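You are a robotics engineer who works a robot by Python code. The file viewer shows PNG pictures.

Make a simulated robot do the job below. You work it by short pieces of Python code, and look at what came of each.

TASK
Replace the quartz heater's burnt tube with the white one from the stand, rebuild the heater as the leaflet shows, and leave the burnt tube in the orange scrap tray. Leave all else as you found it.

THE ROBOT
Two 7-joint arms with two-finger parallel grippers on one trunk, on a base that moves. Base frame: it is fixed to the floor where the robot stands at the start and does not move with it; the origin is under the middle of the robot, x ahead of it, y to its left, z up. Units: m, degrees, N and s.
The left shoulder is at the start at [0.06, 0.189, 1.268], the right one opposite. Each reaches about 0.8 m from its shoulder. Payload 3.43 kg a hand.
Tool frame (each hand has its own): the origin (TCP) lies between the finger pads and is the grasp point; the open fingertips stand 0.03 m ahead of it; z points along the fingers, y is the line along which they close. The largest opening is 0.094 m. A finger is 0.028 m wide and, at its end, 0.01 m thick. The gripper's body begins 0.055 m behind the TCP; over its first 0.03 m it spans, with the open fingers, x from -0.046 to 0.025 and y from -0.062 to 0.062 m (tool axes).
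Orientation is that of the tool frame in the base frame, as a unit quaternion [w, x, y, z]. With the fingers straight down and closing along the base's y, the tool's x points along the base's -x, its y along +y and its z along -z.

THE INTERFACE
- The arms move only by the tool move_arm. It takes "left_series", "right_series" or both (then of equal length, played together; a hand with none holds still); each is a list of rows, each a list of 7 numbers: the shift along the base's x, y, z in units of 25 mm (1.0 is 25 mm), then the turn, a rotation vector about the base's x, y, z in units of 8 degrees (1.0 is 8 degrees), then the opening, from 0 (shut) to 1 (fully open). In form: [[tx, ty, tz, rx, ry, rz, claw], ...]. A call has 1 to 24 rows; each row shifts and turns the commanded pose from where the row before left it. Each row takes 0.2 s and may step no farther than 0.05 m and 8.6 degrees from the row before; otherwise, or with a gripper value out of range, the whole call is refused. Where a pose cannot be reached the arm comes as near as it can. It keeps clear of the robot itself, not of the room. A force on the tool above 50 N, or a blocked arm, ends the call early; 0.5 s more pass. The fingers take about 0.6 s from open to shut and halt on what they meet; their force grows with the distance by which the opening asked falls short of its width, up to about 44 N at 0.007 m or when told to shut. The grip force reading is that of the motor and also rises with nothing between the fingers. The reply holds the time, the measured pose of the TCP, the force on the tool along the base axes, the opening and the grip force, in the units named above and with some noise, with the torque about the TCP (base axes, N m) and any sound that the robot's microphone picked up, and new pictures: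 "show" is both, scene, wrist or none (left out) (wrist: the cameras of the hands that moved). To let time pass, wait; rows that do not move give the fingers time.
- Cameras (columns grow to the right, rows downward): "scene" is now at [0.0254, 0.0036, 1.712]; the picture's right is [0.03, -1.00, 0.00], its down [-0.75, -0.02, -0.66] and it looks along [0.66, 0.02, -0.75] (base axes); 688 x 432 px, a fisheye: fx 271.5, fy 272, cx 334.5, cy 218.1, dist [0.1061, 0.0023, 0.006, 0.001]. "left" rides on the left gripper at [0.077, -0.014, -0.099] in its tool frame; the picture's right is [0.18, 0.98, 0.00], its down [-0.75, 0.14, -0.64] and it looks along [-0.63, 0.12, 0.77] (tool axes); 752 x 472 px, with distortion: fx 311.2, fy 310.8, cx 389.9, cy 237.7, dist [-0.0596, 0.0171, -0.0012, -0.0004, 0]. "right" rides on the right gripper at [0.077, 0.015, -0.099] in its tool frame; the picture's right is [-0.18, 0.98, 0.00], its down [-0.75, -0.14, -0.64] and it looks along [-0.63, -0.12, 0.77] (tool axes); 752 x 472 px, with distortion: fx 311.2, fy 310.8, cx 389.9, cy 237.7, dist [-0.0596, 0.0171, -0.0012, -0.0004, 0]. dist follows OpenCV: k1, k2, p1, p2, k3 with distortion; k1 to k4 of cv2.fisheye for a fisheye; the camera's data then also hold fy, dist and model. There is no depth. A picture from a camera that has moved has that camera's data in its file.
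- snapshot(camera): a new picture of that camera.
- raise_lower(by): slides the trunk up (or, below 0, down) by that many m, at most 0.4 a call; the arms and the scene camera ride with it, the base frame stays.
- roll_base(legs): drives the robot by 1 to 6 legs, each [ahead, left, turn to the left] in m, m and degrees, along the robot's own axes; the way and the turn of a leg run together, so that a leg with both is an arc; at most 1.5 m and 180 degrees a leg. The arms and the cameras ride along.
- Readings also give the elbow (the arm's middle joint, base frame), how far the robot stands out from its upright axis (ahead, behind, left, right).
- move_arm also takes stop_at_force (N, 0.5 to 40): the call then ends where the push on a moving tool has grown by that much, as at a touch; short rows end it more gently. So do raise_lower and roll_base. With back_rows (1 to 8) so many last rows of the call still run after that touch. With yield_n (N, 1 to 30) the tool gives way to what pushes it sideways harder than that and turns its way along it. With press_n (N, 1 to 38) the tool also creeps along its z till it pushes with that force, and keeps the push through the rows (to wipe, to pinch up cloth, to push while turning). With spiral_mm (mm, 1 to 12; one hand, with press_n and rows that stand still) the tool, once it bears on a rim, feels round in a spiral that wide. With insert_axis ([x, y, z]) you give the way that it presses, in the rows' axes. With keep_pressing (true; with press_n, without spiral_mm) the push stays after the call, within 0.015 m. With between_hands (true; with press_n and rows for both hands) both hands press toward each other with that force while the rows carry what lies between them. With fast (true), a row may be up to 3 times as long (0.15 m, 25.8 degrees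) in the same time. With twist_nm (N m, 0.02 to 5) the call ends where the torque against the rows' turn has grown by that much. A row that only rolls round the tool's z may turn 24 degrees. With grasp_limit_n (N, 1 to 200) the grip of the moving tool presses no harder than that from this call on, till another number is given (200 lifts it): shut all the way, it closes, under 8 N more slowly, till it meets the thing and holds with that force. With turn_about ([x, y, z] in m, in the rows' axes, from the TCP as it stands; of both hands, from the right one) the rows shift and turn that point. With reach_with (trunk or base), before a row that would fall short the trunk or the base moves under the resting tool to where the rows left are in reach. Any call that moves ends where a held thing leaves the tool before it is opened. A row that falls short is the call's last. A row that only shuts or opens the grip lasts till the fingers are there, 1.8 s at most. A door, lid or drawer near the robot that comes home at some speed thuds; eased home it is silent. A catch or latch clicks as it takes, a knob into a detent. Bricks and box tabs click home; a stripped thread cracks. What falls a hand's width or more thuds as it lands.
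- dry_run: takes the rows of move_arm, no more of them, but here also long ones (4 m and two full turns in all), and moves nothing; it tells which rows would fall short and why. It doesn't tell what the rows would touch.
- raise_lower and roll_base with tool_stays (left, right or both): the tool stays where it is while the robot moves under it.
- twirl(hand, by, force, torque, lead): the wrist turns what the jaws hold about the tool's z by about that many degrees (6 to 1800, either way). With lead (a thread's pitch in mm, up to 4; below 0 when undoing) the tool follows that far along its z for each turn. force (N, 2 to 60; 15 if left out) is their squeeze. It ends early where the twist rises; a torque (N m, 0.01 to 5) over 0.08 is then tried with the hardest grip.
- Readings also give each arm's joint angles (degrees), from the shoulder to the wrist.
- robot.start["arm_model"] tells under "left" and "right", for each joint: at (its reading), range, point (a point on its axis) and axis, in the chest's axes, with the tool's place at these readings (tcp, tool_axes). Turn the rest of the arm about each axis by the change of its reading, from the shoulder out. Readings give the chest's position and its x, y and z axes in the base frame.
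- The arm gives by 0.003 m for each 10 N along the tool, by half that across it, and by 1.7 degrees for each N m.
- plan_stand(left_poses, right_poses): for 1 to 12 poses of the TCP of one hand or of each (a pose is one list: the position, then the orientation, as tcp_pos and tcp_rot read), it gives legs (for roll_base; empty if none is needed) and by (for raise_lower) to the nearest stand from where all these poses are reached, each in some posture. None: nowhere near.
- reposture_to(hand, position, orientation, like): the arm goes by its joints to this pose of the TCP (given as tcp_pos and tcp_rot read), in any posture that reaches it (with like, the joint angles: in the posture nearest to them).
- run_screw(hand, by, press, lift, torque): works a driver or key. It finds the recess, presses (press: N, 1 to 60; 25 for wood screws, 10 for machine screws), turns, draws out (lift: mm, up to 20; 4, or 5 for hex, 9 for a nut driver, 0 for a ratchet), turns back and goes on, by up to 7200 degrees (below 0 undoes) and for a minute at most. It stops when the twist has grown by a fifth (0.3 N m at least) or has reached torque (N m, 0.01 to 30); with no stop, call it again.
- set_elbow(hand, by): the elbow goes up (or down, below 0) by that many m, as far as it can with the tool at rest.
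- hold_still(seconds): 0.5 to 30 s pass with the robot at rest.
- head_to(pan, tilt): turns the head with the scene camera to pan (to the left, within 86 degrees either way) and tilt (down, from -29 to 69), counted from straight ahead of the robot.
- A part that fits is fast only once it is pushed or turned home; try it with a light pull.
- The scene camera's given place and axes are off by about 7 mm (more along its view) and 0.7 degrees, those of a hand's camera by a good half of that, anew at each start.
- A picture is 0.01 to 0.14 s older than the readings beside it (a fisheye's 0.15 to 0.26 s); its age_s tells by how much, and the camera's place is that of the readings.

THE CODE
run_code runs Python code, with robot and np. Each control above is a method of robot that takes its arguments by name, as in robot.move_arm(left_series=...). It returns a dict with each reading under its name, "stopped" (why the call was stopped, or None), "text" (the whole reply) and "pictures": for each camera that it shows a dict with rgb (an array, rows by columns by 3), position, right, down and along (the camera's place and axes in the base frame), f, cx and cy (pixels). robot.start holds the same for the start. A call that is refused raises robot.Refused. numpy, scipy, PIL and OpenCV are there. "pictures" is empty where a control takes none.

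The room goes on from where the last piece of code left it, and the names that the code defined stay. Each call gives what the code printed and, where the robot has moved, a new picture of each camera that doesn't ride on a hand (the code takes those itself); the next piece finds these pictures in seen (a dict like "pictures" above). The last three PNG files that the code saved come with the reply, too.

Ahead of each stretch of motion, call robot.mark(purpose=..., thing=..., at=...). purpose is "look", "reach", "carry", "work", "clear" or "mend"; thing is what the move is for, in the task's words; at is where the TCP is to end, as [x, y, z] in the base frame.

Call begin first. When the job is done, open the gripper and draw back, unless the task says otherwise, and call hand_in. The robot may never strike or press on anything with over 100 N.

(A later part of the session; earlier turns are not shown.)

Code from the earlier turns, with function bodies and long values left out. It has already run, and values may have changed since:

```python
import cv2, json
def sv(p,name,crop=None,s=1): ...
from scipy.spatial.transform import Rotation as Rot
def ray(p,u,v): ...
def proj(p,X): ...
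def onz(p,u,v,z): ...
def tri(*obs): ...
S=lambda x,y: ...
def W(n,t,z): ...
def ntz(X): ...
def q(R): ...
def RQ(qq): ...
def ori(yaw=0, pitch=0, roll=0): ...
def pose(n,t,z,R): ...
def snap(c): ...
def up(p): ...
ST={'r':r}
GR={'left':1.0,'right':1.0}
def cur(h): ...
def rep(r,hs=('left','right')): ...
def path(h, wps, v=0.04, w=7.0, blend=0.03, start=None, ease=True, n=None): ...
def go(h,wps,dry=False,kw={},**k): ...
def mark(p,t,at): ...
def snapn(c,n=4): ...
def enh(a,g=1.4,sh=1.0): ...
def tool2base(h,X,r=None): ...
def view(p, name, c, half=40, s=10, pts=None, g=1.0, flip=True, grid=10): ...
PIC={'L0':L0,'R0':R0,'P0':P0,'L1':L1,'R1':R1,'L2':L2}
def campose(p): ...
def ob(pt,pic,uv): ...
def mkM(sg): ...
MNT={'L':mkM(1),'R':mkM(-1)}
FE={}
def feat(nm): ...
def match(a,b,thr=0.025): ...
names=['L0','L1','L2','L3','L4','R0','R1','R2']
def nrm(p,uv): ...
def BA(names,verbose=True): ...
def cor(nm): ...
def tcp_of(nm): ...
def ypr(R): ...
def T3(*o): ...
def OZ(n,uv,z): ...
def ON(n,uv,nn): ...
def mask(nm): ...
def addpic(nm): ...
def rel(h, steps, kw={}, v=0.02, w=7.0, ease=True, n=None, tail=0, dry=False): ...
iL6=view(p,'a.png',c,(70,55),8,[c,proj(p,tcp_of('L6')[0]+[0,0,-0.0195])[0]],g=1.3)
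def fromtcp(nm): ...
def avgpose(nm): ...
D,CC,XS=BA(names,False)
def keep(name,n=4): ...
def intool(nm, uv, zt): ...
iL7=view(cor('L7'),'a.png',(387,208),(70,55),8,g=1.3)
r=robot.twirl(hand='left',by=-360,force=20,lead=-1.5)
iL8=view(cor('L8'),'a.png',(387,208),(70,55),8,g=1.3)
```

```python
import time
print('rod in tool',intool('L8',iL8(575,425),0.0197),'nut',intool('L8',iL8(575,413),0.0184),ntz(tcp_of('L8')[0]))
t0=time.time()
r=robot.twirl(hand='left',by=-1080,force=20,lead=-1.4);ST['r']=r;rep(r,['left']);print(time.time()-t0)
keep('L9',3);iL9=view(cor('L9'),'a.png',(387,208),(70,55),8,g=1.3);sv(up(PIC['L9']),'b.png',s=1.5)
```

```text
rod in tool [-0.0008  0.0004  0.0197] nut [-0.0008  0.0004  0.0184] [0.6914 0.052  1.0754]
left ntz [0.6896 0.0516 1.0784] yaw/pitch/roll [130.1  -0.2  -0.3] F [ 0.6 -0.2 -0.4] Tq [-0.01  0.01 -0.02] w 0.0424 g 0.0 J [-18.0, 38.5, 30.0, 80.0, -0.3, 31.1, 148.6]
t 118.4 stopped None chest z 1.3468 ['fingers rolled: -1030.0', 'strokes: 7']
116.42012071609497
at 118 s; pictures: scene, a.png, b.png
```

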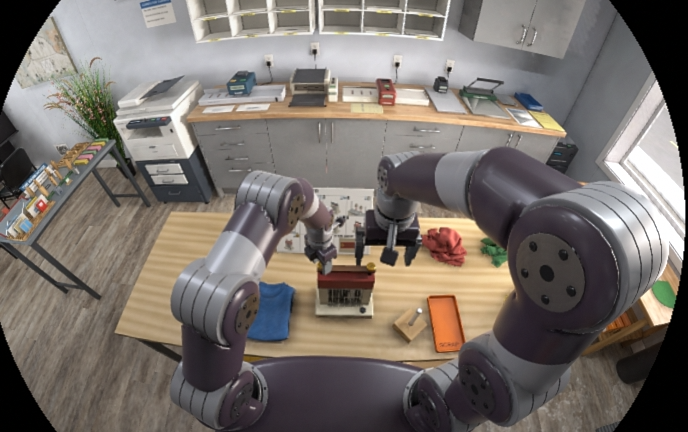

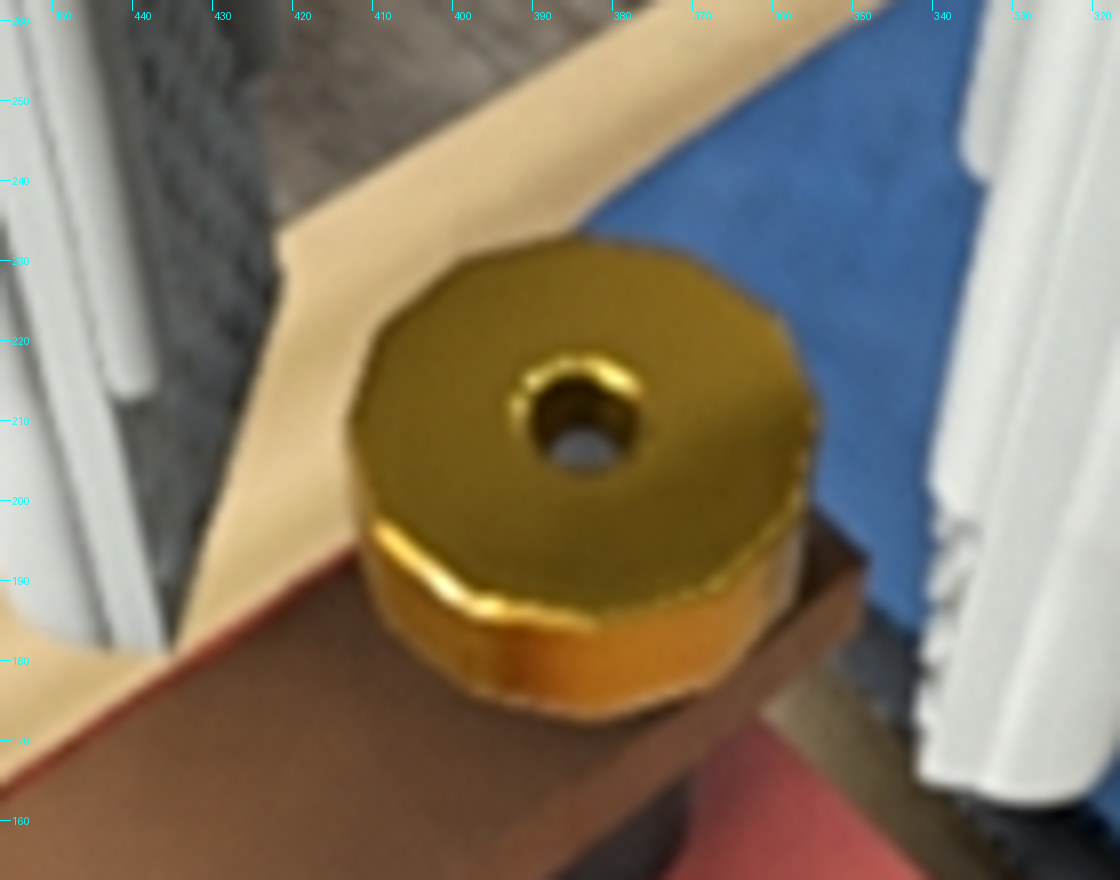

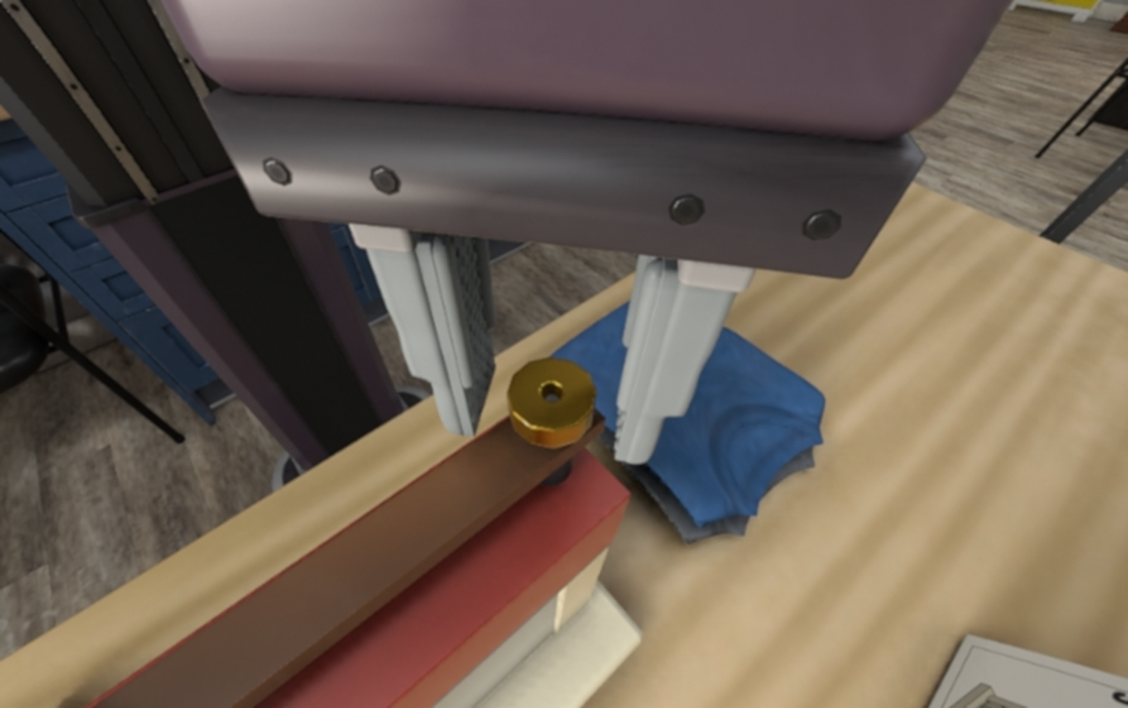

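```python
keep('P3',6)
print('nut',intool('L9',iL9(585,412),0.0184),ntz(tcp_of('L9')[0]),OZ('L9',iL9(585,412),1.060))
print(OZ('L9',iL9(868,558),1.041),OZ('L9',(751-630/1.5,471-493/1.5),1.008))
a=PIC['P2']['rgb'][250:330,300:390];b=PIC['P3']['rgb'][250:330,300:390]
sv(np.concatenate([a,b],1),'a.png',s=8)
def shift(A,B,box):
    x0,y0,x1,y1=box;a=cv2.cvtColor(A['rgb'],cv2.COLOR_RGB2GRAY).astype(np.float32);b=cv2.cvtColor(B['rgb'],cv2.COLOR_RGB2GRAY).astype(np.float32)
    Wm=np.array([[1,0,x0],[0,1,y0]],np.float32)
    cc,Wm=cv2.findTransformECC(a[y0:y1,x0:x1],b,Wm,cv2.MOTION_TRANSLATION,(3,100,1e-6),None,1);return (Wm[:,2]-[x0,y0]).round(2),round(cc,3)
for nm,box in dict(baseL=(310,300,335,322),baseR=(355,300,380,322),nutR=(362,262,380,285),stand=(390,305,428,342),tray=(428,295,468,355)).items(): print(nm,shift(PIC['P2'],PIC['P3'],box))
```

```text
nut [-0.0009 -0.0001  0.0184] [0.6914 0.0518 1.0797] [0.6903 0.0531 1.06  ]
[0.7008 0.0686 1.041 ] [0.7189 0.0693 1.008 ]
baseL (array([ 0.07, -0.06]), 0.995)
baseR (array([-0.12, -0.09]), 0.995)
nutR (array([-0.15, -0.18]), 0.991)
stand (array([ 0.04, -0.14]), 0.995)
tray (array([ 0.05, -0.15]), 0.994)
at 118 s; pictures: a.png
```

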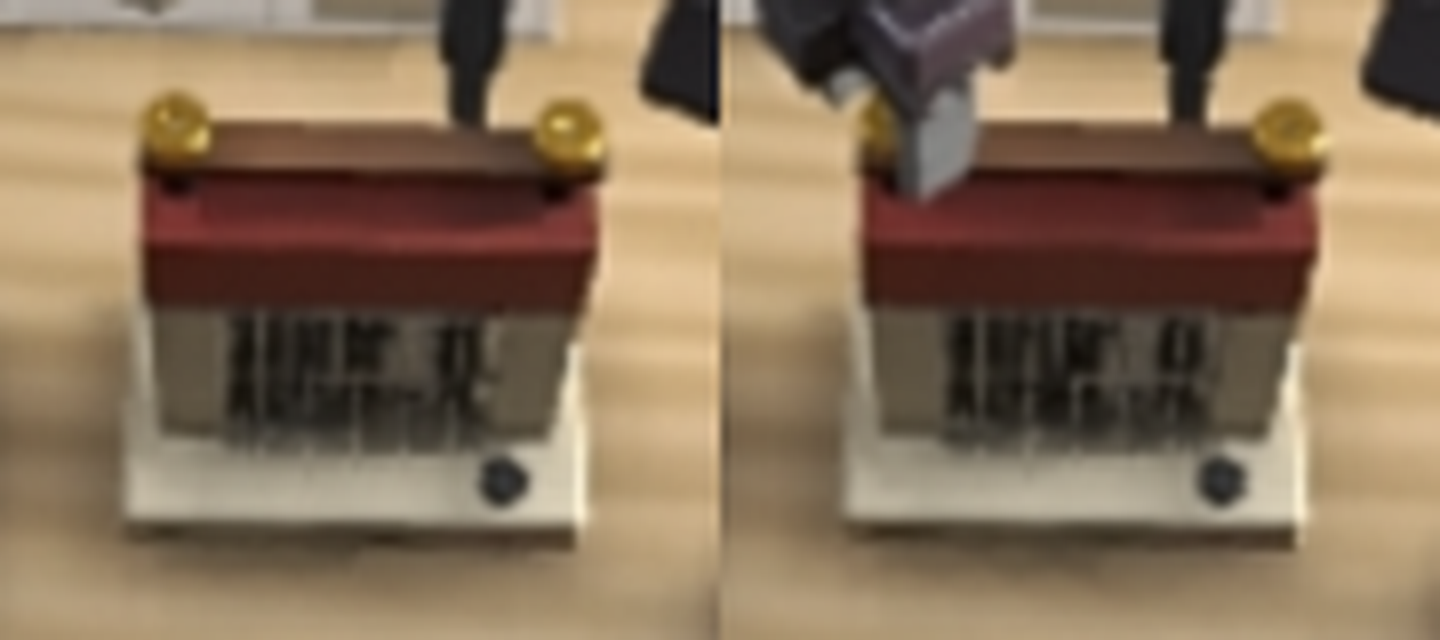

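```python
r=robot.twirl(hand='left',by=-1800,force=20,lead=-1.25);ST['r']=r;rep(r,['left'])
keep('L10',3);iL10=view(cor('L10'),'a.png',(387,208),(70,55),8,g=1.3);sv(up(PIC['L10']),'b.png',s=1.5)
```

```text
left ntz [0.6918 0.0533 1.0849] yaw/pitch/roll [130.3  -0.1  -0.5] F [ 0.7  0.4 -1. ] Tq [-0.05  0.04 -0.03] w 0.0265 g 17.5 J [-18.0, 37.5, 30.4, 79.9, -0.6, 31.8, 149.0]
t 134.6 stopped it has come off its thread and is still held chest z 1.3468 ['fingers rolled: -180.0', 'strokes: 2', 'stopped: it has come off its thread and is still held']
at 135 s; pictures: scene, a.png, b.png
```

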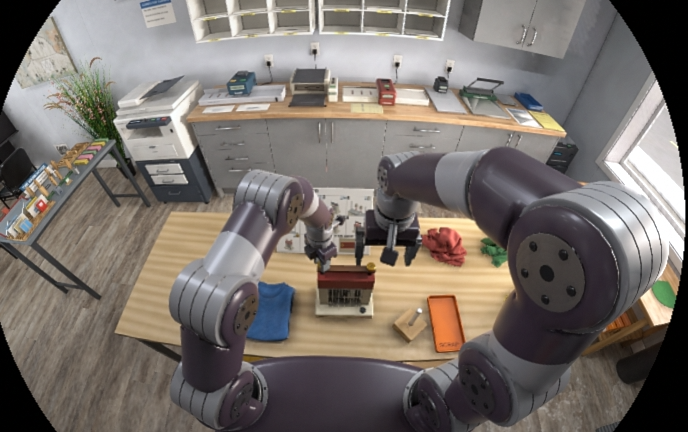

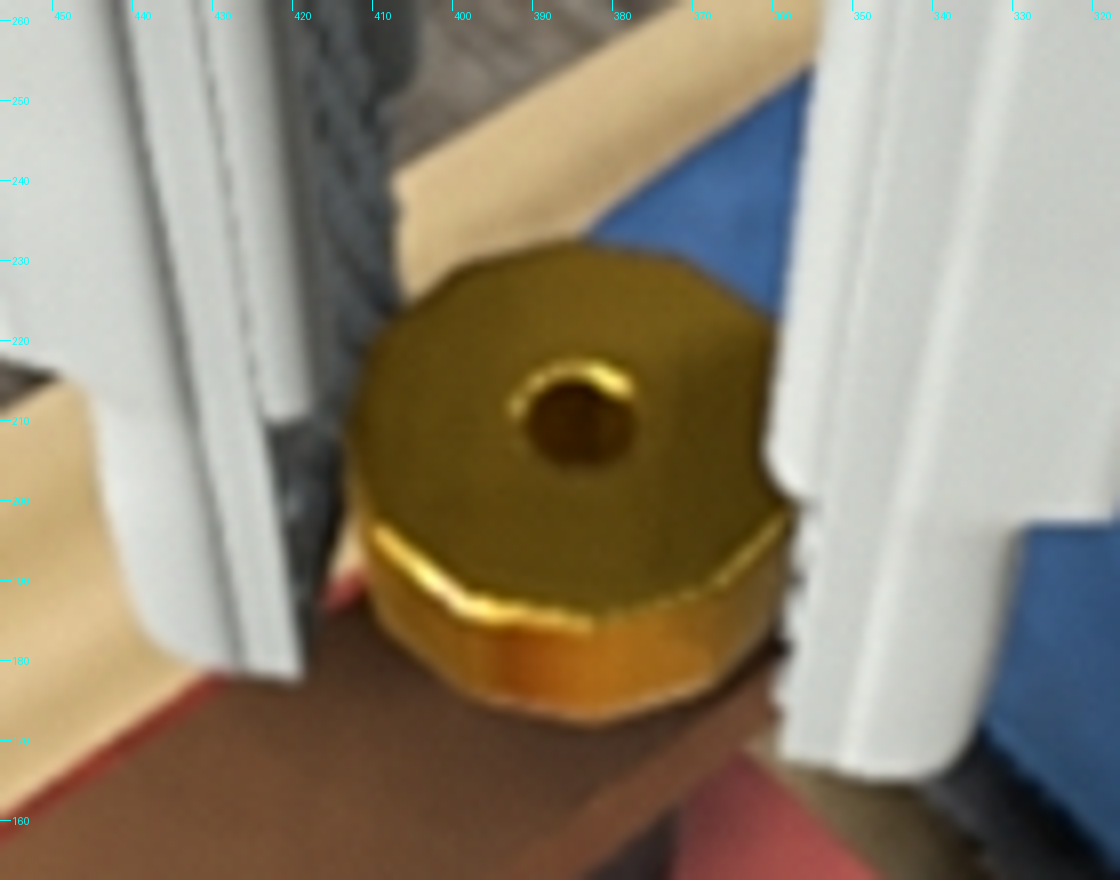

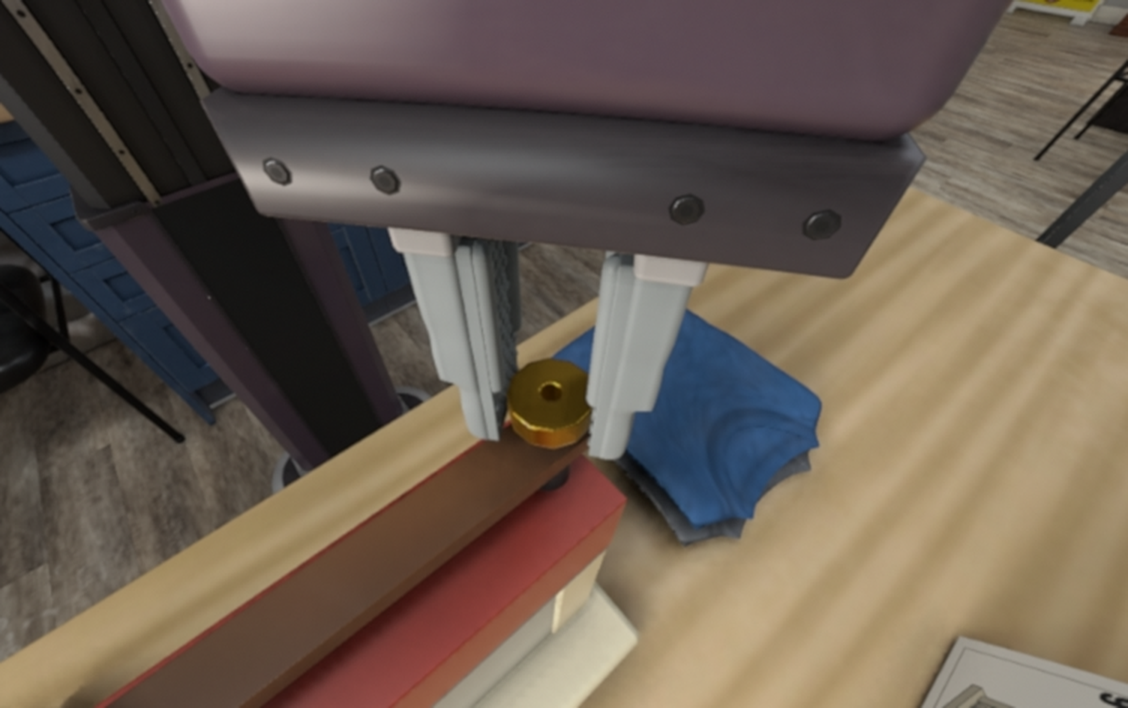

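```python
print('nut in tool',intool('L10',iL10(580,420),0.0184))
LOG={}
LOG['nutL_off']=ST['r']
GR['left']=0
mark('carry','left nut',(0.515,0.125,0.803))
p=ntz(cur('left')[0])
wps=[(p+[0,0,0.022],None,None,0.012),((0.66,0.075,1.115),ori(122)),((0.58,0.115,1.07),ori(108)),((0.525,0.125,0.93),ori(94)),((0.515,0.125,0.825),ori(90))]
go('left',wps,dry=True,v=0.035)
go('left',wps,v=0.035,kw=dict(grasp_limit_n=20))
keep('L11',3);sv(up(PIC['L11']),'b.png',s=1.5)
```

```text
nut in tool [-0.0003  0.0001  0.0184]
15 every row is in reach
left ntz [0.5148 0.1241 0.8254] yaw/pitch/roll [90.3  0.1  0.2] F [ 0.8 -0.4 -0.5] Tq [-0.05 -0.02  0.01] w 0.0265 g 17.0 J [-14.7, 52.7, 85.7, 41.4, -5.7, 0.4, 110.7]
t 138.1 stopped None chest z 1.3473 ["left joints allow a turn about the tool's z of: [360.0, -230.0]"]
at 138 s; pictures: scene, b.png
```

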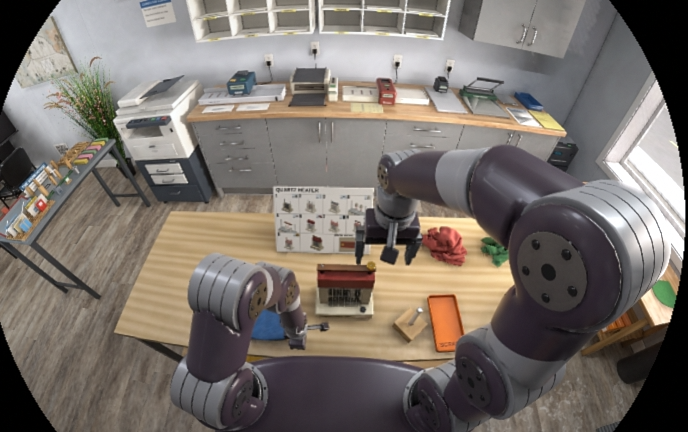

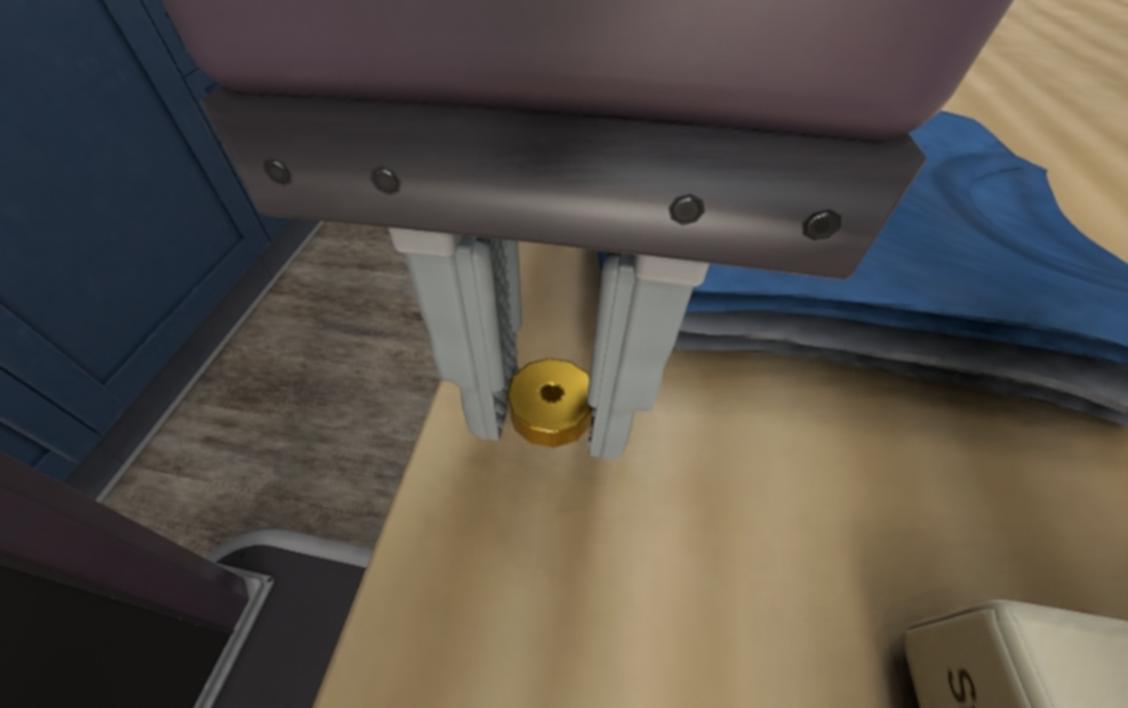

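```python
RAW=lambda x,y,s=1.5:(751.5-x/s,471.5-y/s)
r=rel('left',[((0,0,-0.034),None,None)],kw=dict(stop_at_force=3),v=0.004,ease=False)
zt=r['left_tcp_pos'][2]-0.031
print('edge',OZ('L11',RAW(318,700),zt),OZ('L11',RAW(440,385),zt))
```

```text
left ntz [0.5162 0.1244 0.8036] yaw/pitch/roll [90.3 -0.1  0.3] F [-0.4 -0.2  0.5] Tq [-0.01 -0.04  0.  ] w 0.0265 g 17.1 J [-14.5, 61.2, 77.4, 43.5, -7.2, -2.0, 112.1]
t 140.1 stopped stopped in row 7 (left hand): the force on the tool changed by as much as was asked; the commanded pose now lies on the row's line, as far along as the tool got chest z 1.3474 ["left joints allow a turn about the tool's z of: [360.0, -230.0]", "stopped in row 7 (left hand): the force on the tool changed by as much as was asked; the commanded pose now lies on the row's line, as far along as the tool got"]
edge [0.4663 0.0385 0.7726] [0.4659 0.144  0.7726]
at 140 s; pictures: scene
```

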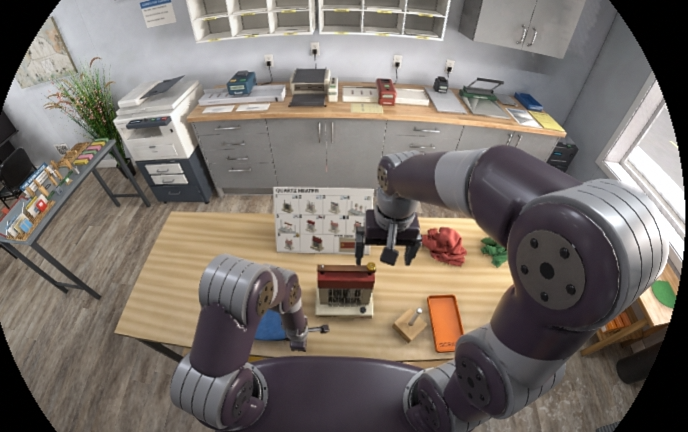

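```python
LOG['nutL_tab']=ST['r'];keep('L12',2)
def grip(h,w,n=1,kw={}):
    g=min(1,w/0.094)
    r=robot.move_arm(**{h+'_series':[[0,0,0,0,0,0,g]]*n},**kw);ST['r']=r;GR[h]=g;rep(r,[h]);return r
def release(h,w,wps,v=0.035,**k):
    # open in place, then leave along wps (absolute ntz) in the same call
    g=min(1,w/0.094);GR[h]=g
    rows=[[0,0,0,0,0,0,g]]+path(h,wps,v=v,**k)
    r=robot.move_arm(**{h+'_series':rows});ST['r']=r;GR[h]=rows[-1][6];rep(r,[h]);return r
mark('clear','left nut',(0.53,0.125,0.92))
p=ntz(cur('left')[0])
release('left',0.042,[(p+[0,0,0.03],None,None,0.015),((0.53,0.125,0.92),)])
keep('L13',3)
mark('reach','right nut',(0.6956,-0.1045,1.0745))
wps=[((0.66,-0.102,1.22),ori(0),0.06),((0.692,-0.1045,1.14),ori(0),0.045),((0.6956,-0.1045,1.10),ori(0),0.042,0.02)]
go('right',wps,dry=True);go('right',wps)
keep('R3',4);p=cor('R3');print(ntz(tcp_of('R3')[0]))
c=proj(p,XS['rodR'])[0];iR3=view(p,'a.png',c,(70,55),8,[c],g=1.0);sv(up(PIC['R3']),'b.png',s=1.5);sv(up(PIC['L13']),'c.png',s=1.5)
```

```text
left ntz [0.5293 0.1251 0.9207] yaw/pitch/roll [90.3 -0.1  0.3] F [0.7 0.2 0.7] Tq [ 0.   -0.02  0.04] w 0.0415 g 0.1 J [-13.6, 37.0, 68.4, 78.5, -4.1, -3.7, 108.1]
t 142.3 stopped None chest z 1.3476 ["left joints allow a turn about the tool's z of: [360.0, -230.0]"]
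10 every row is in reach
right ntz [ 0.6965 -0.1026  1.1006] yaw/pitch/roll [ 0.  -0.1  0. ] F [-0.2 -0.4  0.5] Tq [ 0.02 -0.02 -0.01] w 0.0422 g 0.1 J [-12.2, 45.0, 8.7, 96.8, 0.0, 29.5, 12.0]
t 145.5 stopped None chest z 1.3482 ["right joints allow a turn about the tool's z of: [160.0, -180.0]"]
[ 0.6963 -0.1042  1.1014]
at 146 s; pictures: scene, a.png, b.png, c.png
```

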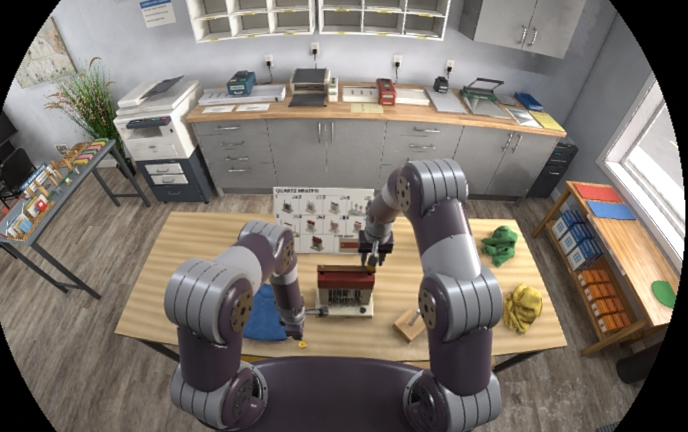

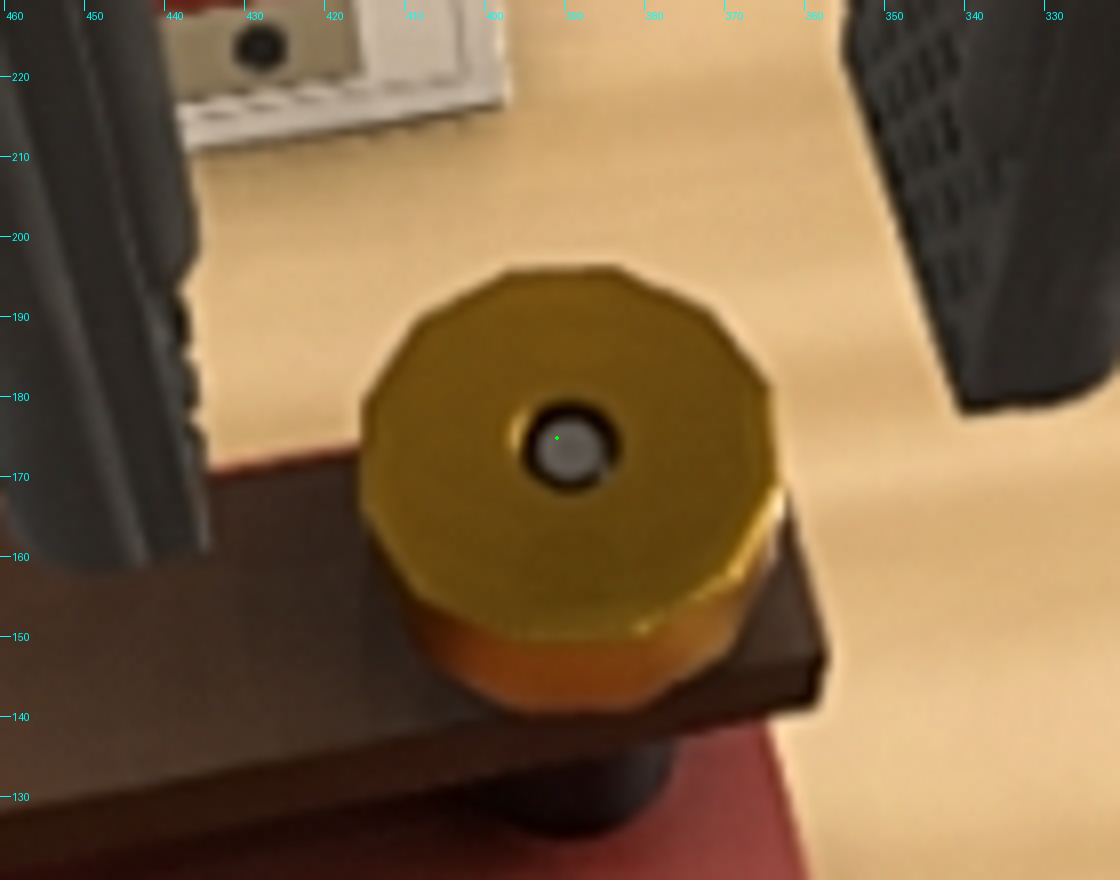

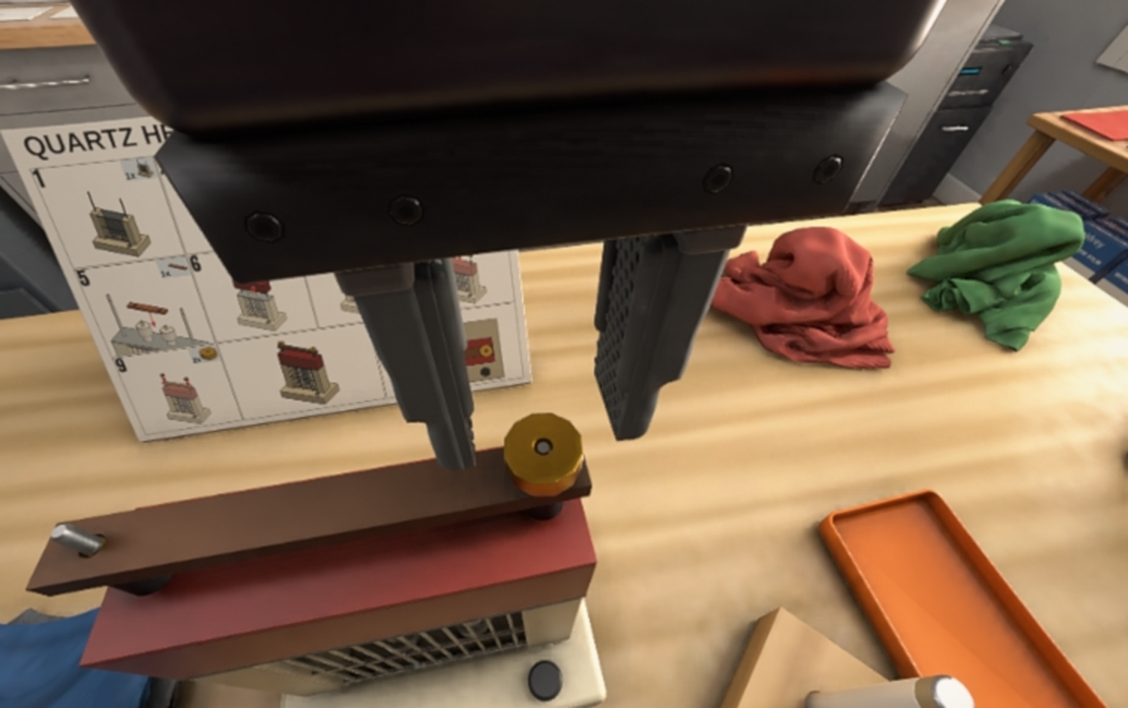

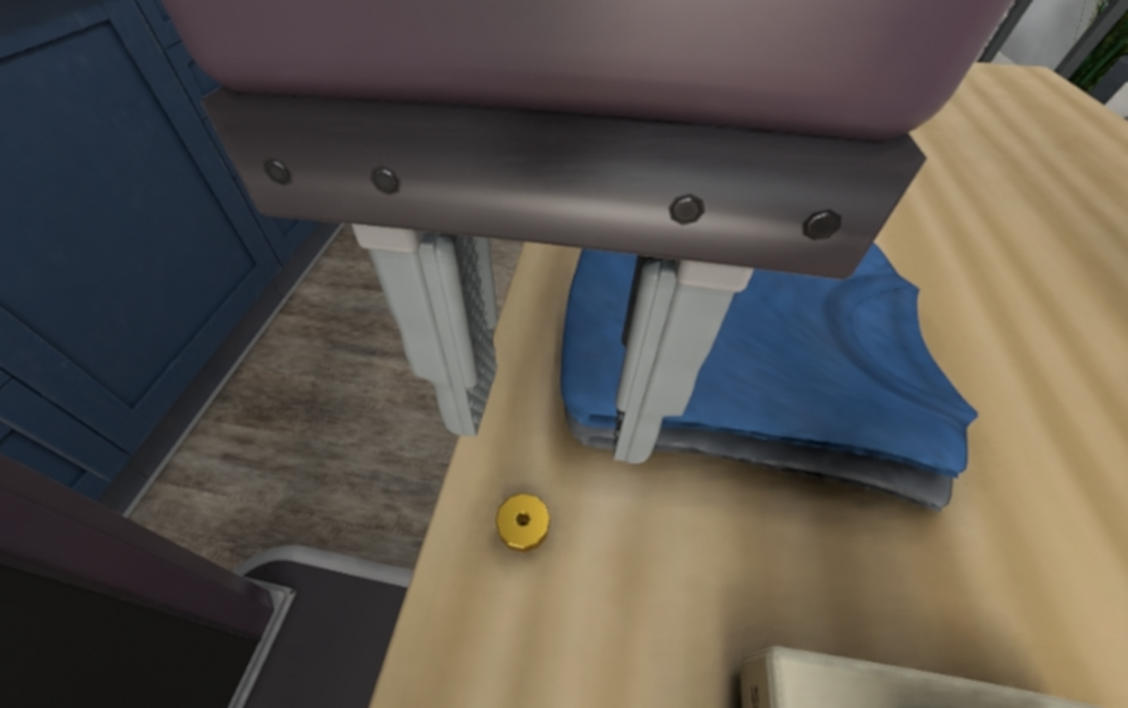

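```python
def off(nm,uv,z):
    # offset (ntz) from the true TCP of the point at height z
    return OZ(nm,uv,z)-ntz(tcp_of(nm)[0])
d=off('R3',iR3(570,447),1.055);print(d,[off('R3',iR3(*uv),1.055) for uv in((359,450),(780,440))])
rel('right',[((d[0],d[1],-0.012),None,0.040),((d[0],d[1],d[2]+0.0195),None,0.035)],v=0.009)
keep('R4',3);iR4=view(cor('R4'),'a.png',(392,205),(70,55),8,g=1.0,pts=proj(cor('R4'),tcp_of('R4')[0]+[0,0,-0.0195]))
```

```text
[-0.0017 -0.001  -0.0464] [array([ 0.0006,  0.0124, -0.0464]), array([-0.0037, -0.0144, -0.0464])]
right ntz [ 0.6951 -0.1045  1.074 ] yaw/pitch/roll [ 0.1  0.1 -0. ] F [ 0.4 -0.2 -0.1] Tq [0.02 0.02 0.01] w 0.0348 g 0.2 J [-12.0, 48.0, 10.3, 95.6, -0.2, 25.8, 11.9]
t 146.9 stopped None chest z 1.3482 ["right joints allow a turn about the tool's z of: [160.0, -180.0]"]
at 147 s; pictures: scene, a.png
```

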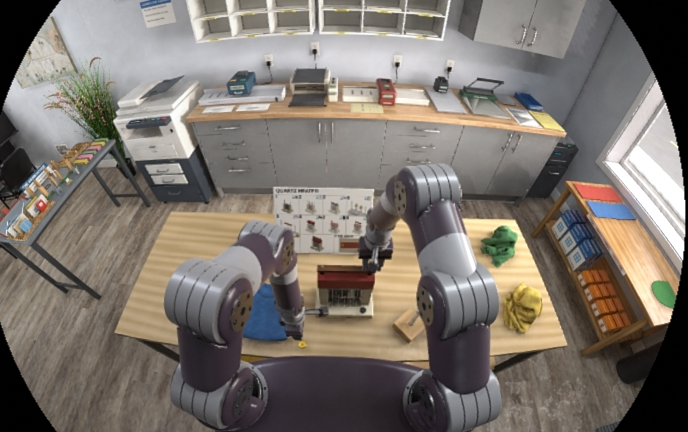

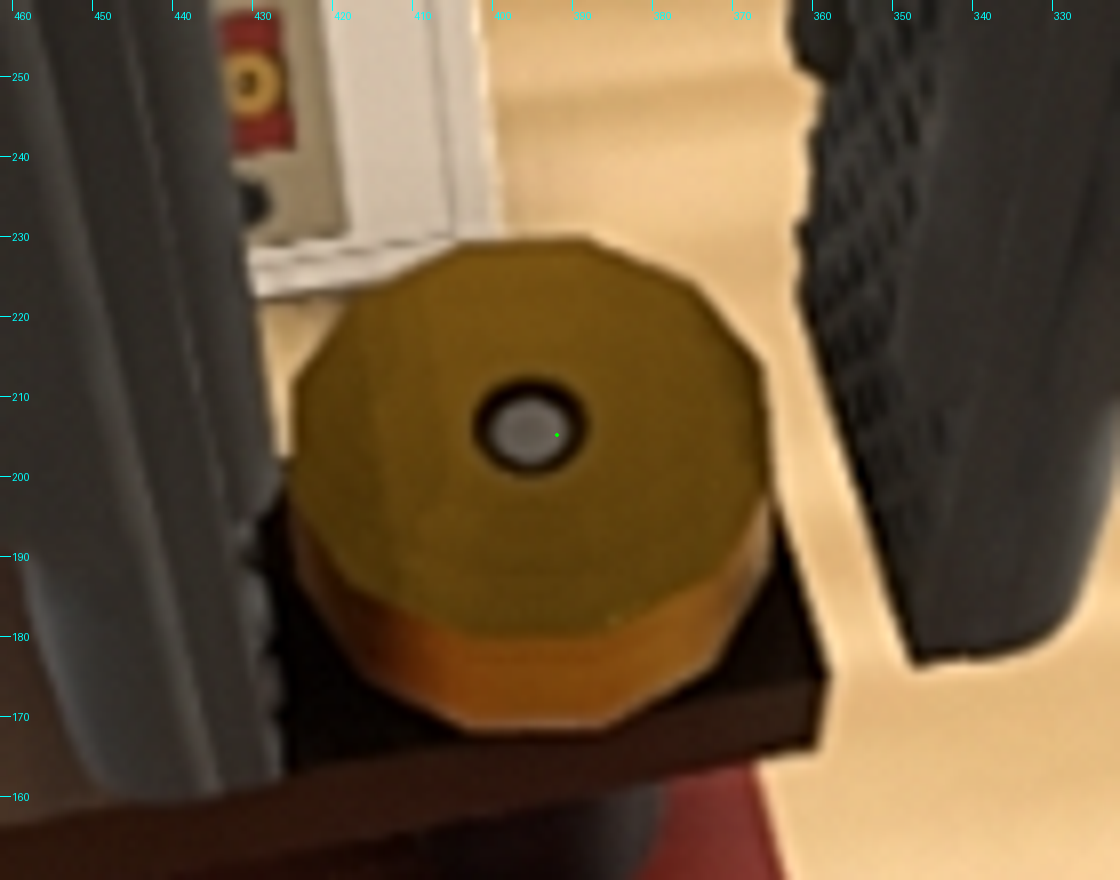

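```python
d=off('R4',iR4(530,429),ntz(tcp_of('R4')[0])[2]-0.0195);print(d)
mark('work','right nut',(0.6956,-0.1035,1.0745))
rel('right',[((d[0]*.8,d[1]*.8,0),None,0.029)],n=1)
r=robot.twirl(hand='right',by=-1800,force=20,lead=-1.25);ST['r']=r;rep(r,['right'])
keep('R5',3);iR5=view(cor('R5'),'a.png',(392,205),(70,55),8,g=1.0);sv(up(PIC['R5']),'b.png',s=1.5)
```

```text
[ 0.0007  0.0014 -0.0195]
right ntz [ 0.6949 -0.1037  1.0744] yaw/pitch/roll [ 0.1  0.1 -0. ] F [0.2 0.2 1.1] Tq [ 0.02 -0.01 -0.02] w 0.0291 g 0.1 J [-12.1, 48.0, 10.2, 95.6, -0.2, 26.1, 12.0]
t 147.5 stopped None chest z 1.3482 ["right joints allow a turn about the tool's z of: [160.0, -180.0]"]
right ntz [ 0.6927 -0.104   1.0786] yaw/pitch/roll [160.3   0.7   0.4] F [-0.4 -0.1  0. ] Tq [-0.01  0.   -0.03] w 0.0418 g 0.1 J [-12.1, 39.3, 27.2, 83.9, 0.1, 30.2, -148.5]
t 219.0 stopped None chest z 1.3482 ['fingers rolled: -1060.0', 'strokes: 7']
at 219 s; pictures: scene, a.png, b.png
```

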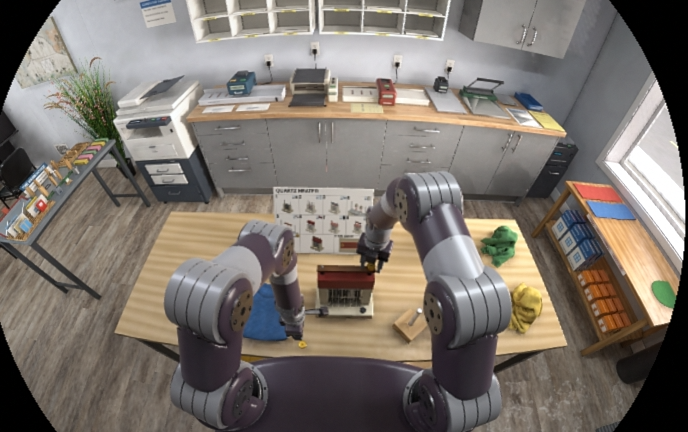

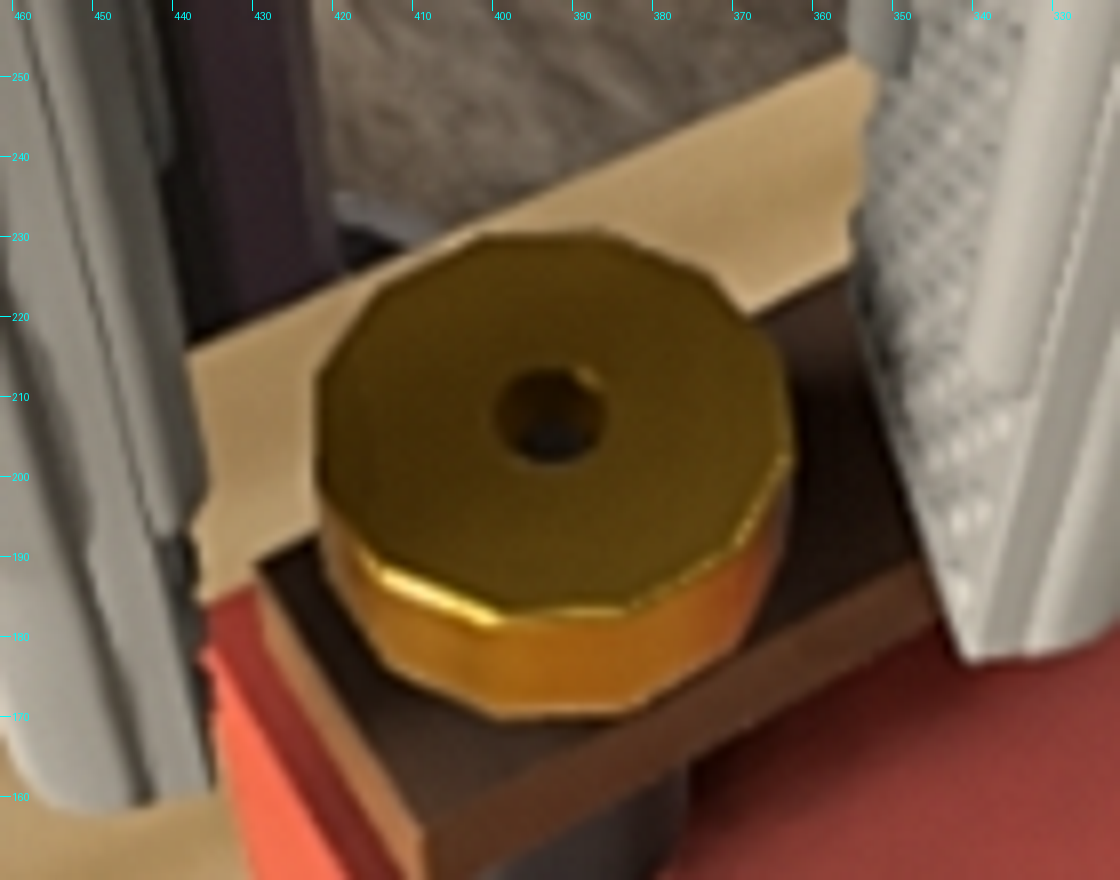

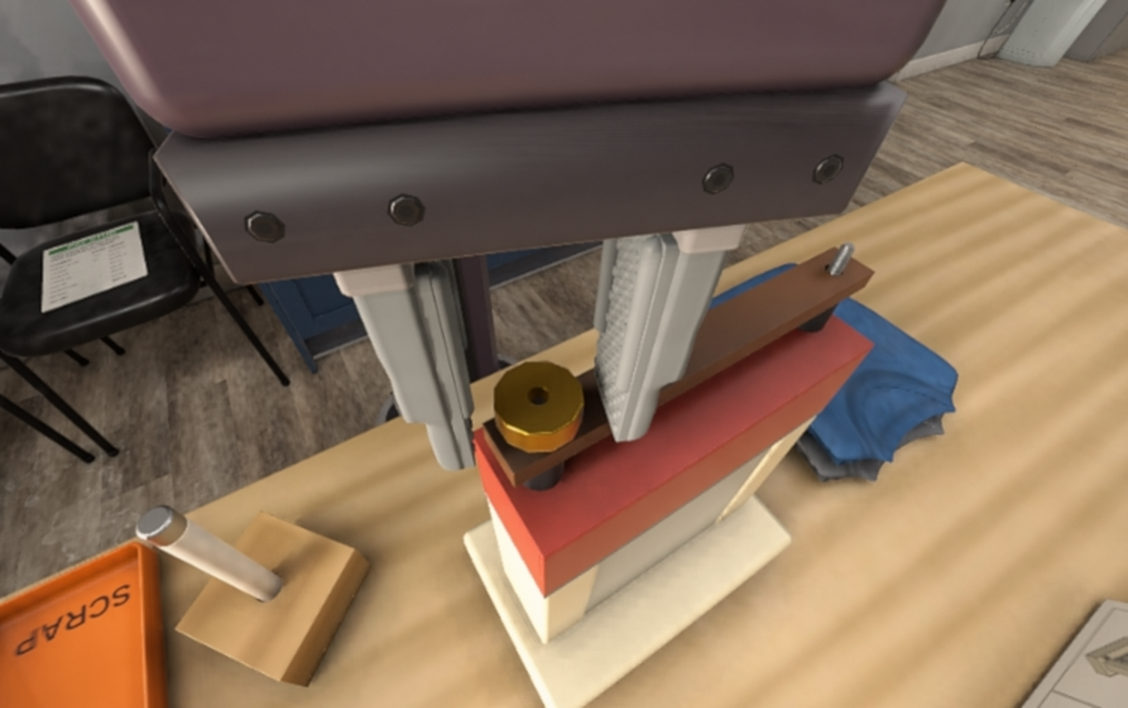

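```python
r=robot.twirl(hand='right',by=-1080,force=20,lead=-1.25);ST['r']=r;rep(r,['right'])
keep('R6',3);iR6=view(cor('R6'),'a.png',(392,205),(70,55),8,g=1.0)
```

```text
right ntz [ 0.694  -0.103   1.0847] yaw/pitch/roll [160.3   0.4   0.7] F [ 0.3  1.1 -0.6] Tq [ 0.   -0.03 -0.01] w 0.0267 g 17.1 J [-12.4, 37.3, 29.4, 82.3, -0.6, 31.6, -147.6]
t 260.9 stopped it has come off its thread and is still held chest z 1.3482 ['fingers rolled: -540.0', 'strokes: 4', 'stopped: it has come off its thread and is still held']
at 261 s; pictures: scene, a.png
```

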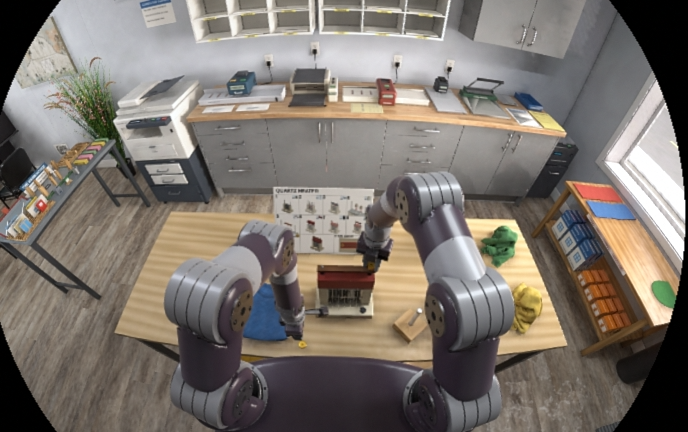

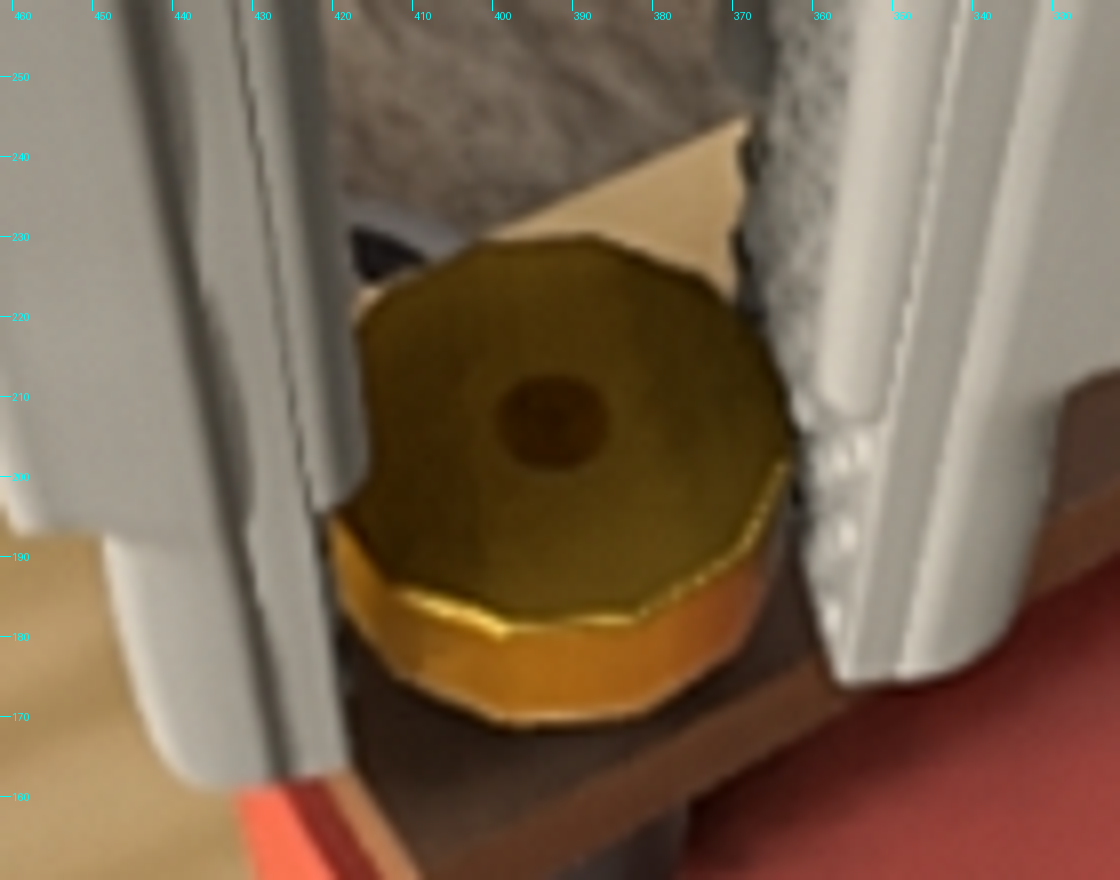

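```python
LOG['nutR_off']=ST['r'];GR['right']=0
mark('carry','right nut',(0.505,-0.165,0.803))
p=ntz(cur('right')[0])
wps=[(p+[0,0,0.022],None,None,0.012),((0.66,-0.115,1.115),ori(140)),((0.58,-0.145,1.08),ori(100)),((0.52,-0.16,0.97),ori(50)),((0.505,-0.165,0.82),ori(0))]
go('right',wps,dry=True,w=7.8)
go('right',wps,w=7.8,kw=dict(grasp_limit_n=20))
keep('R7',3);sv(up(PIC['R7']),'b.png',s=1.5)
```

```text
24 every row is in reach
right ntz [ 0.5052 -0.1661  0.8201] yaw/pitch/roll [ 0.  -0.1 -0.2] F [ 0.3  0.2 -0.3] Tq [ 0.   -0.02  0.  ] w 0.0267 g 16.6 J [-6.6, 65.9, 54.7, 74.8, 0.2, -15.3, 6.2]
t 266.0 stopped None chest z 1.3417 ["right joints allow a turn about the tool's z of: [160.0, -170.0]"]
at 266 s; pictures: scene, b.png
```

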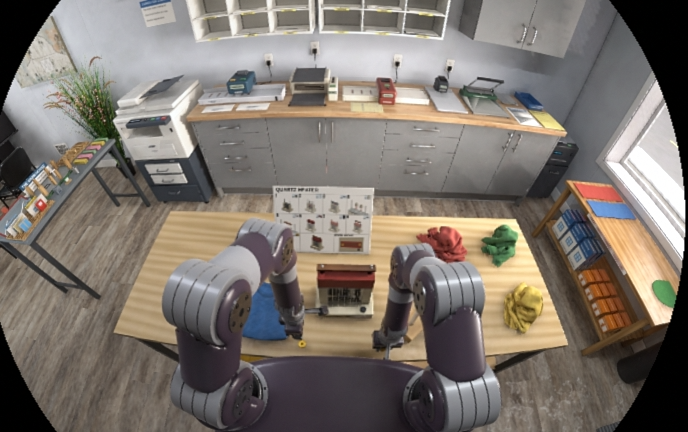

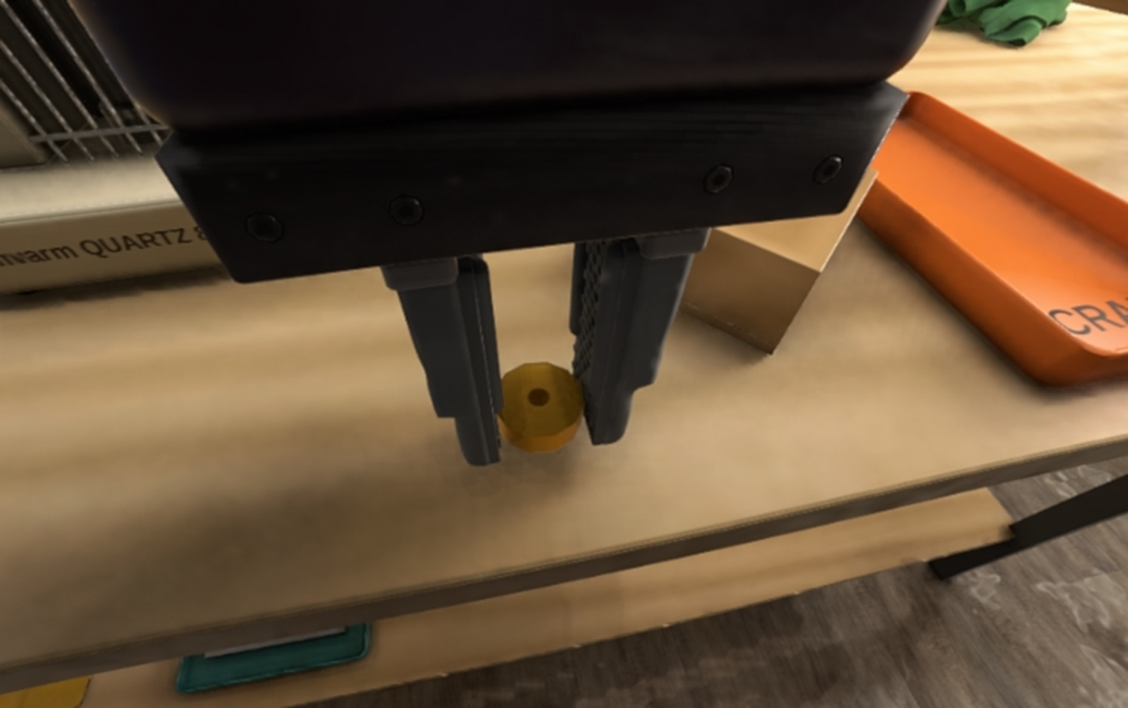

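```python
r=rel('right',[((0,0,-0.028),None,None)],kw=dict(stop_at_force=3),v=0.004,ease=False)
assert r['stopped'] and abs(r['right_tcp_pos'][2]-0.8035)<0.004
LOG['nutR_tab']=ST['r'];keep('R8',2)
mark('clear','right nut',(0.59,-0.25,1.10))
p=ntz(cur('right')[0])
release('right',0.042,[(p+[0,0,0.03],None,None,0.015),((0.51,-0.175,0.99),),((0.59,-0.25,1.10),)])
keep('R9',3)
mark('reach','handle',(0.6946,-0.0263,1.062))
wps=[((0.55,0.10,1.04),ori(90.7)),((0.61,0.04,1.115),),((0.68,-0.02,1.115),),((0.6946,-0.0263,1.09),ori(90.7),0.042,0.02)]
go('left',wps,dry=True);go('left',wps)
keep('L14',4);sv(up(PIC['L14']),'b.png',s=2);sv(up(PIC['R9']),'c.png',s=1.5)
```

```text
right ntz [ 0.5026 -0.1661  0.8031] yaw/pitch/roll [ 0.2 -0.2 -0.1] F [-0.8 -0.9 -0.9] Tq [-0.01 -0.03  0.01] w 0.0267 g 17.8 J [-6.7, 69.8, 53.8, 71.6, 0.2, -15.1, 6.3]
t 267.6 stopped stopped in row 6 (right hand): the force on the tool changed by as much as was asked; the commanded pose now lies on the row's line, as far along as the tool got chest z 1.3416 ["right joints allow a turn about the tool's z of: [160.0, -170.0]", "stopped in row 6 (right hand): the force on the tool changed by as much as was asked; the commanded pose now lies on the row's line, as far along as the tool got"]
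right ntz [ 0.5909 -0.2494  1.1013] yaw/pitch/roll [ 0.3 -0.2  0. ] F [-0.7  0.1  0.1] Tq [-0.03 -0.01  0.01] w 0.0418 g 0.0 J [10.4, 19.2, 37.7, 106.2, 0.0, 16.9, -10.8]
t 271.3 stopped None chest z 1.3479 ["right joints allow a turn about the tool's z of: [180.0, -160.0]"]
12 every row is in reach
left ntz [ 0.6963 -0.0282  1.0911] yaw/pitch/roll [90.7  0.2 -0. ] F [-0.3 -0.  -0.1] Tq [ 0.    0.   -0.03] w 0.0415 g 0.0 J [-27.2, 48.5, 20.4, 75.7, -0.2, 35.3, 118.2]
t 274.7 stopped None chest z 1.3688 ["left joints allow a turn about the tool's z of: [290.0, -50.0]"]
at 275 s; pictures: scene, b.png, c.png
```

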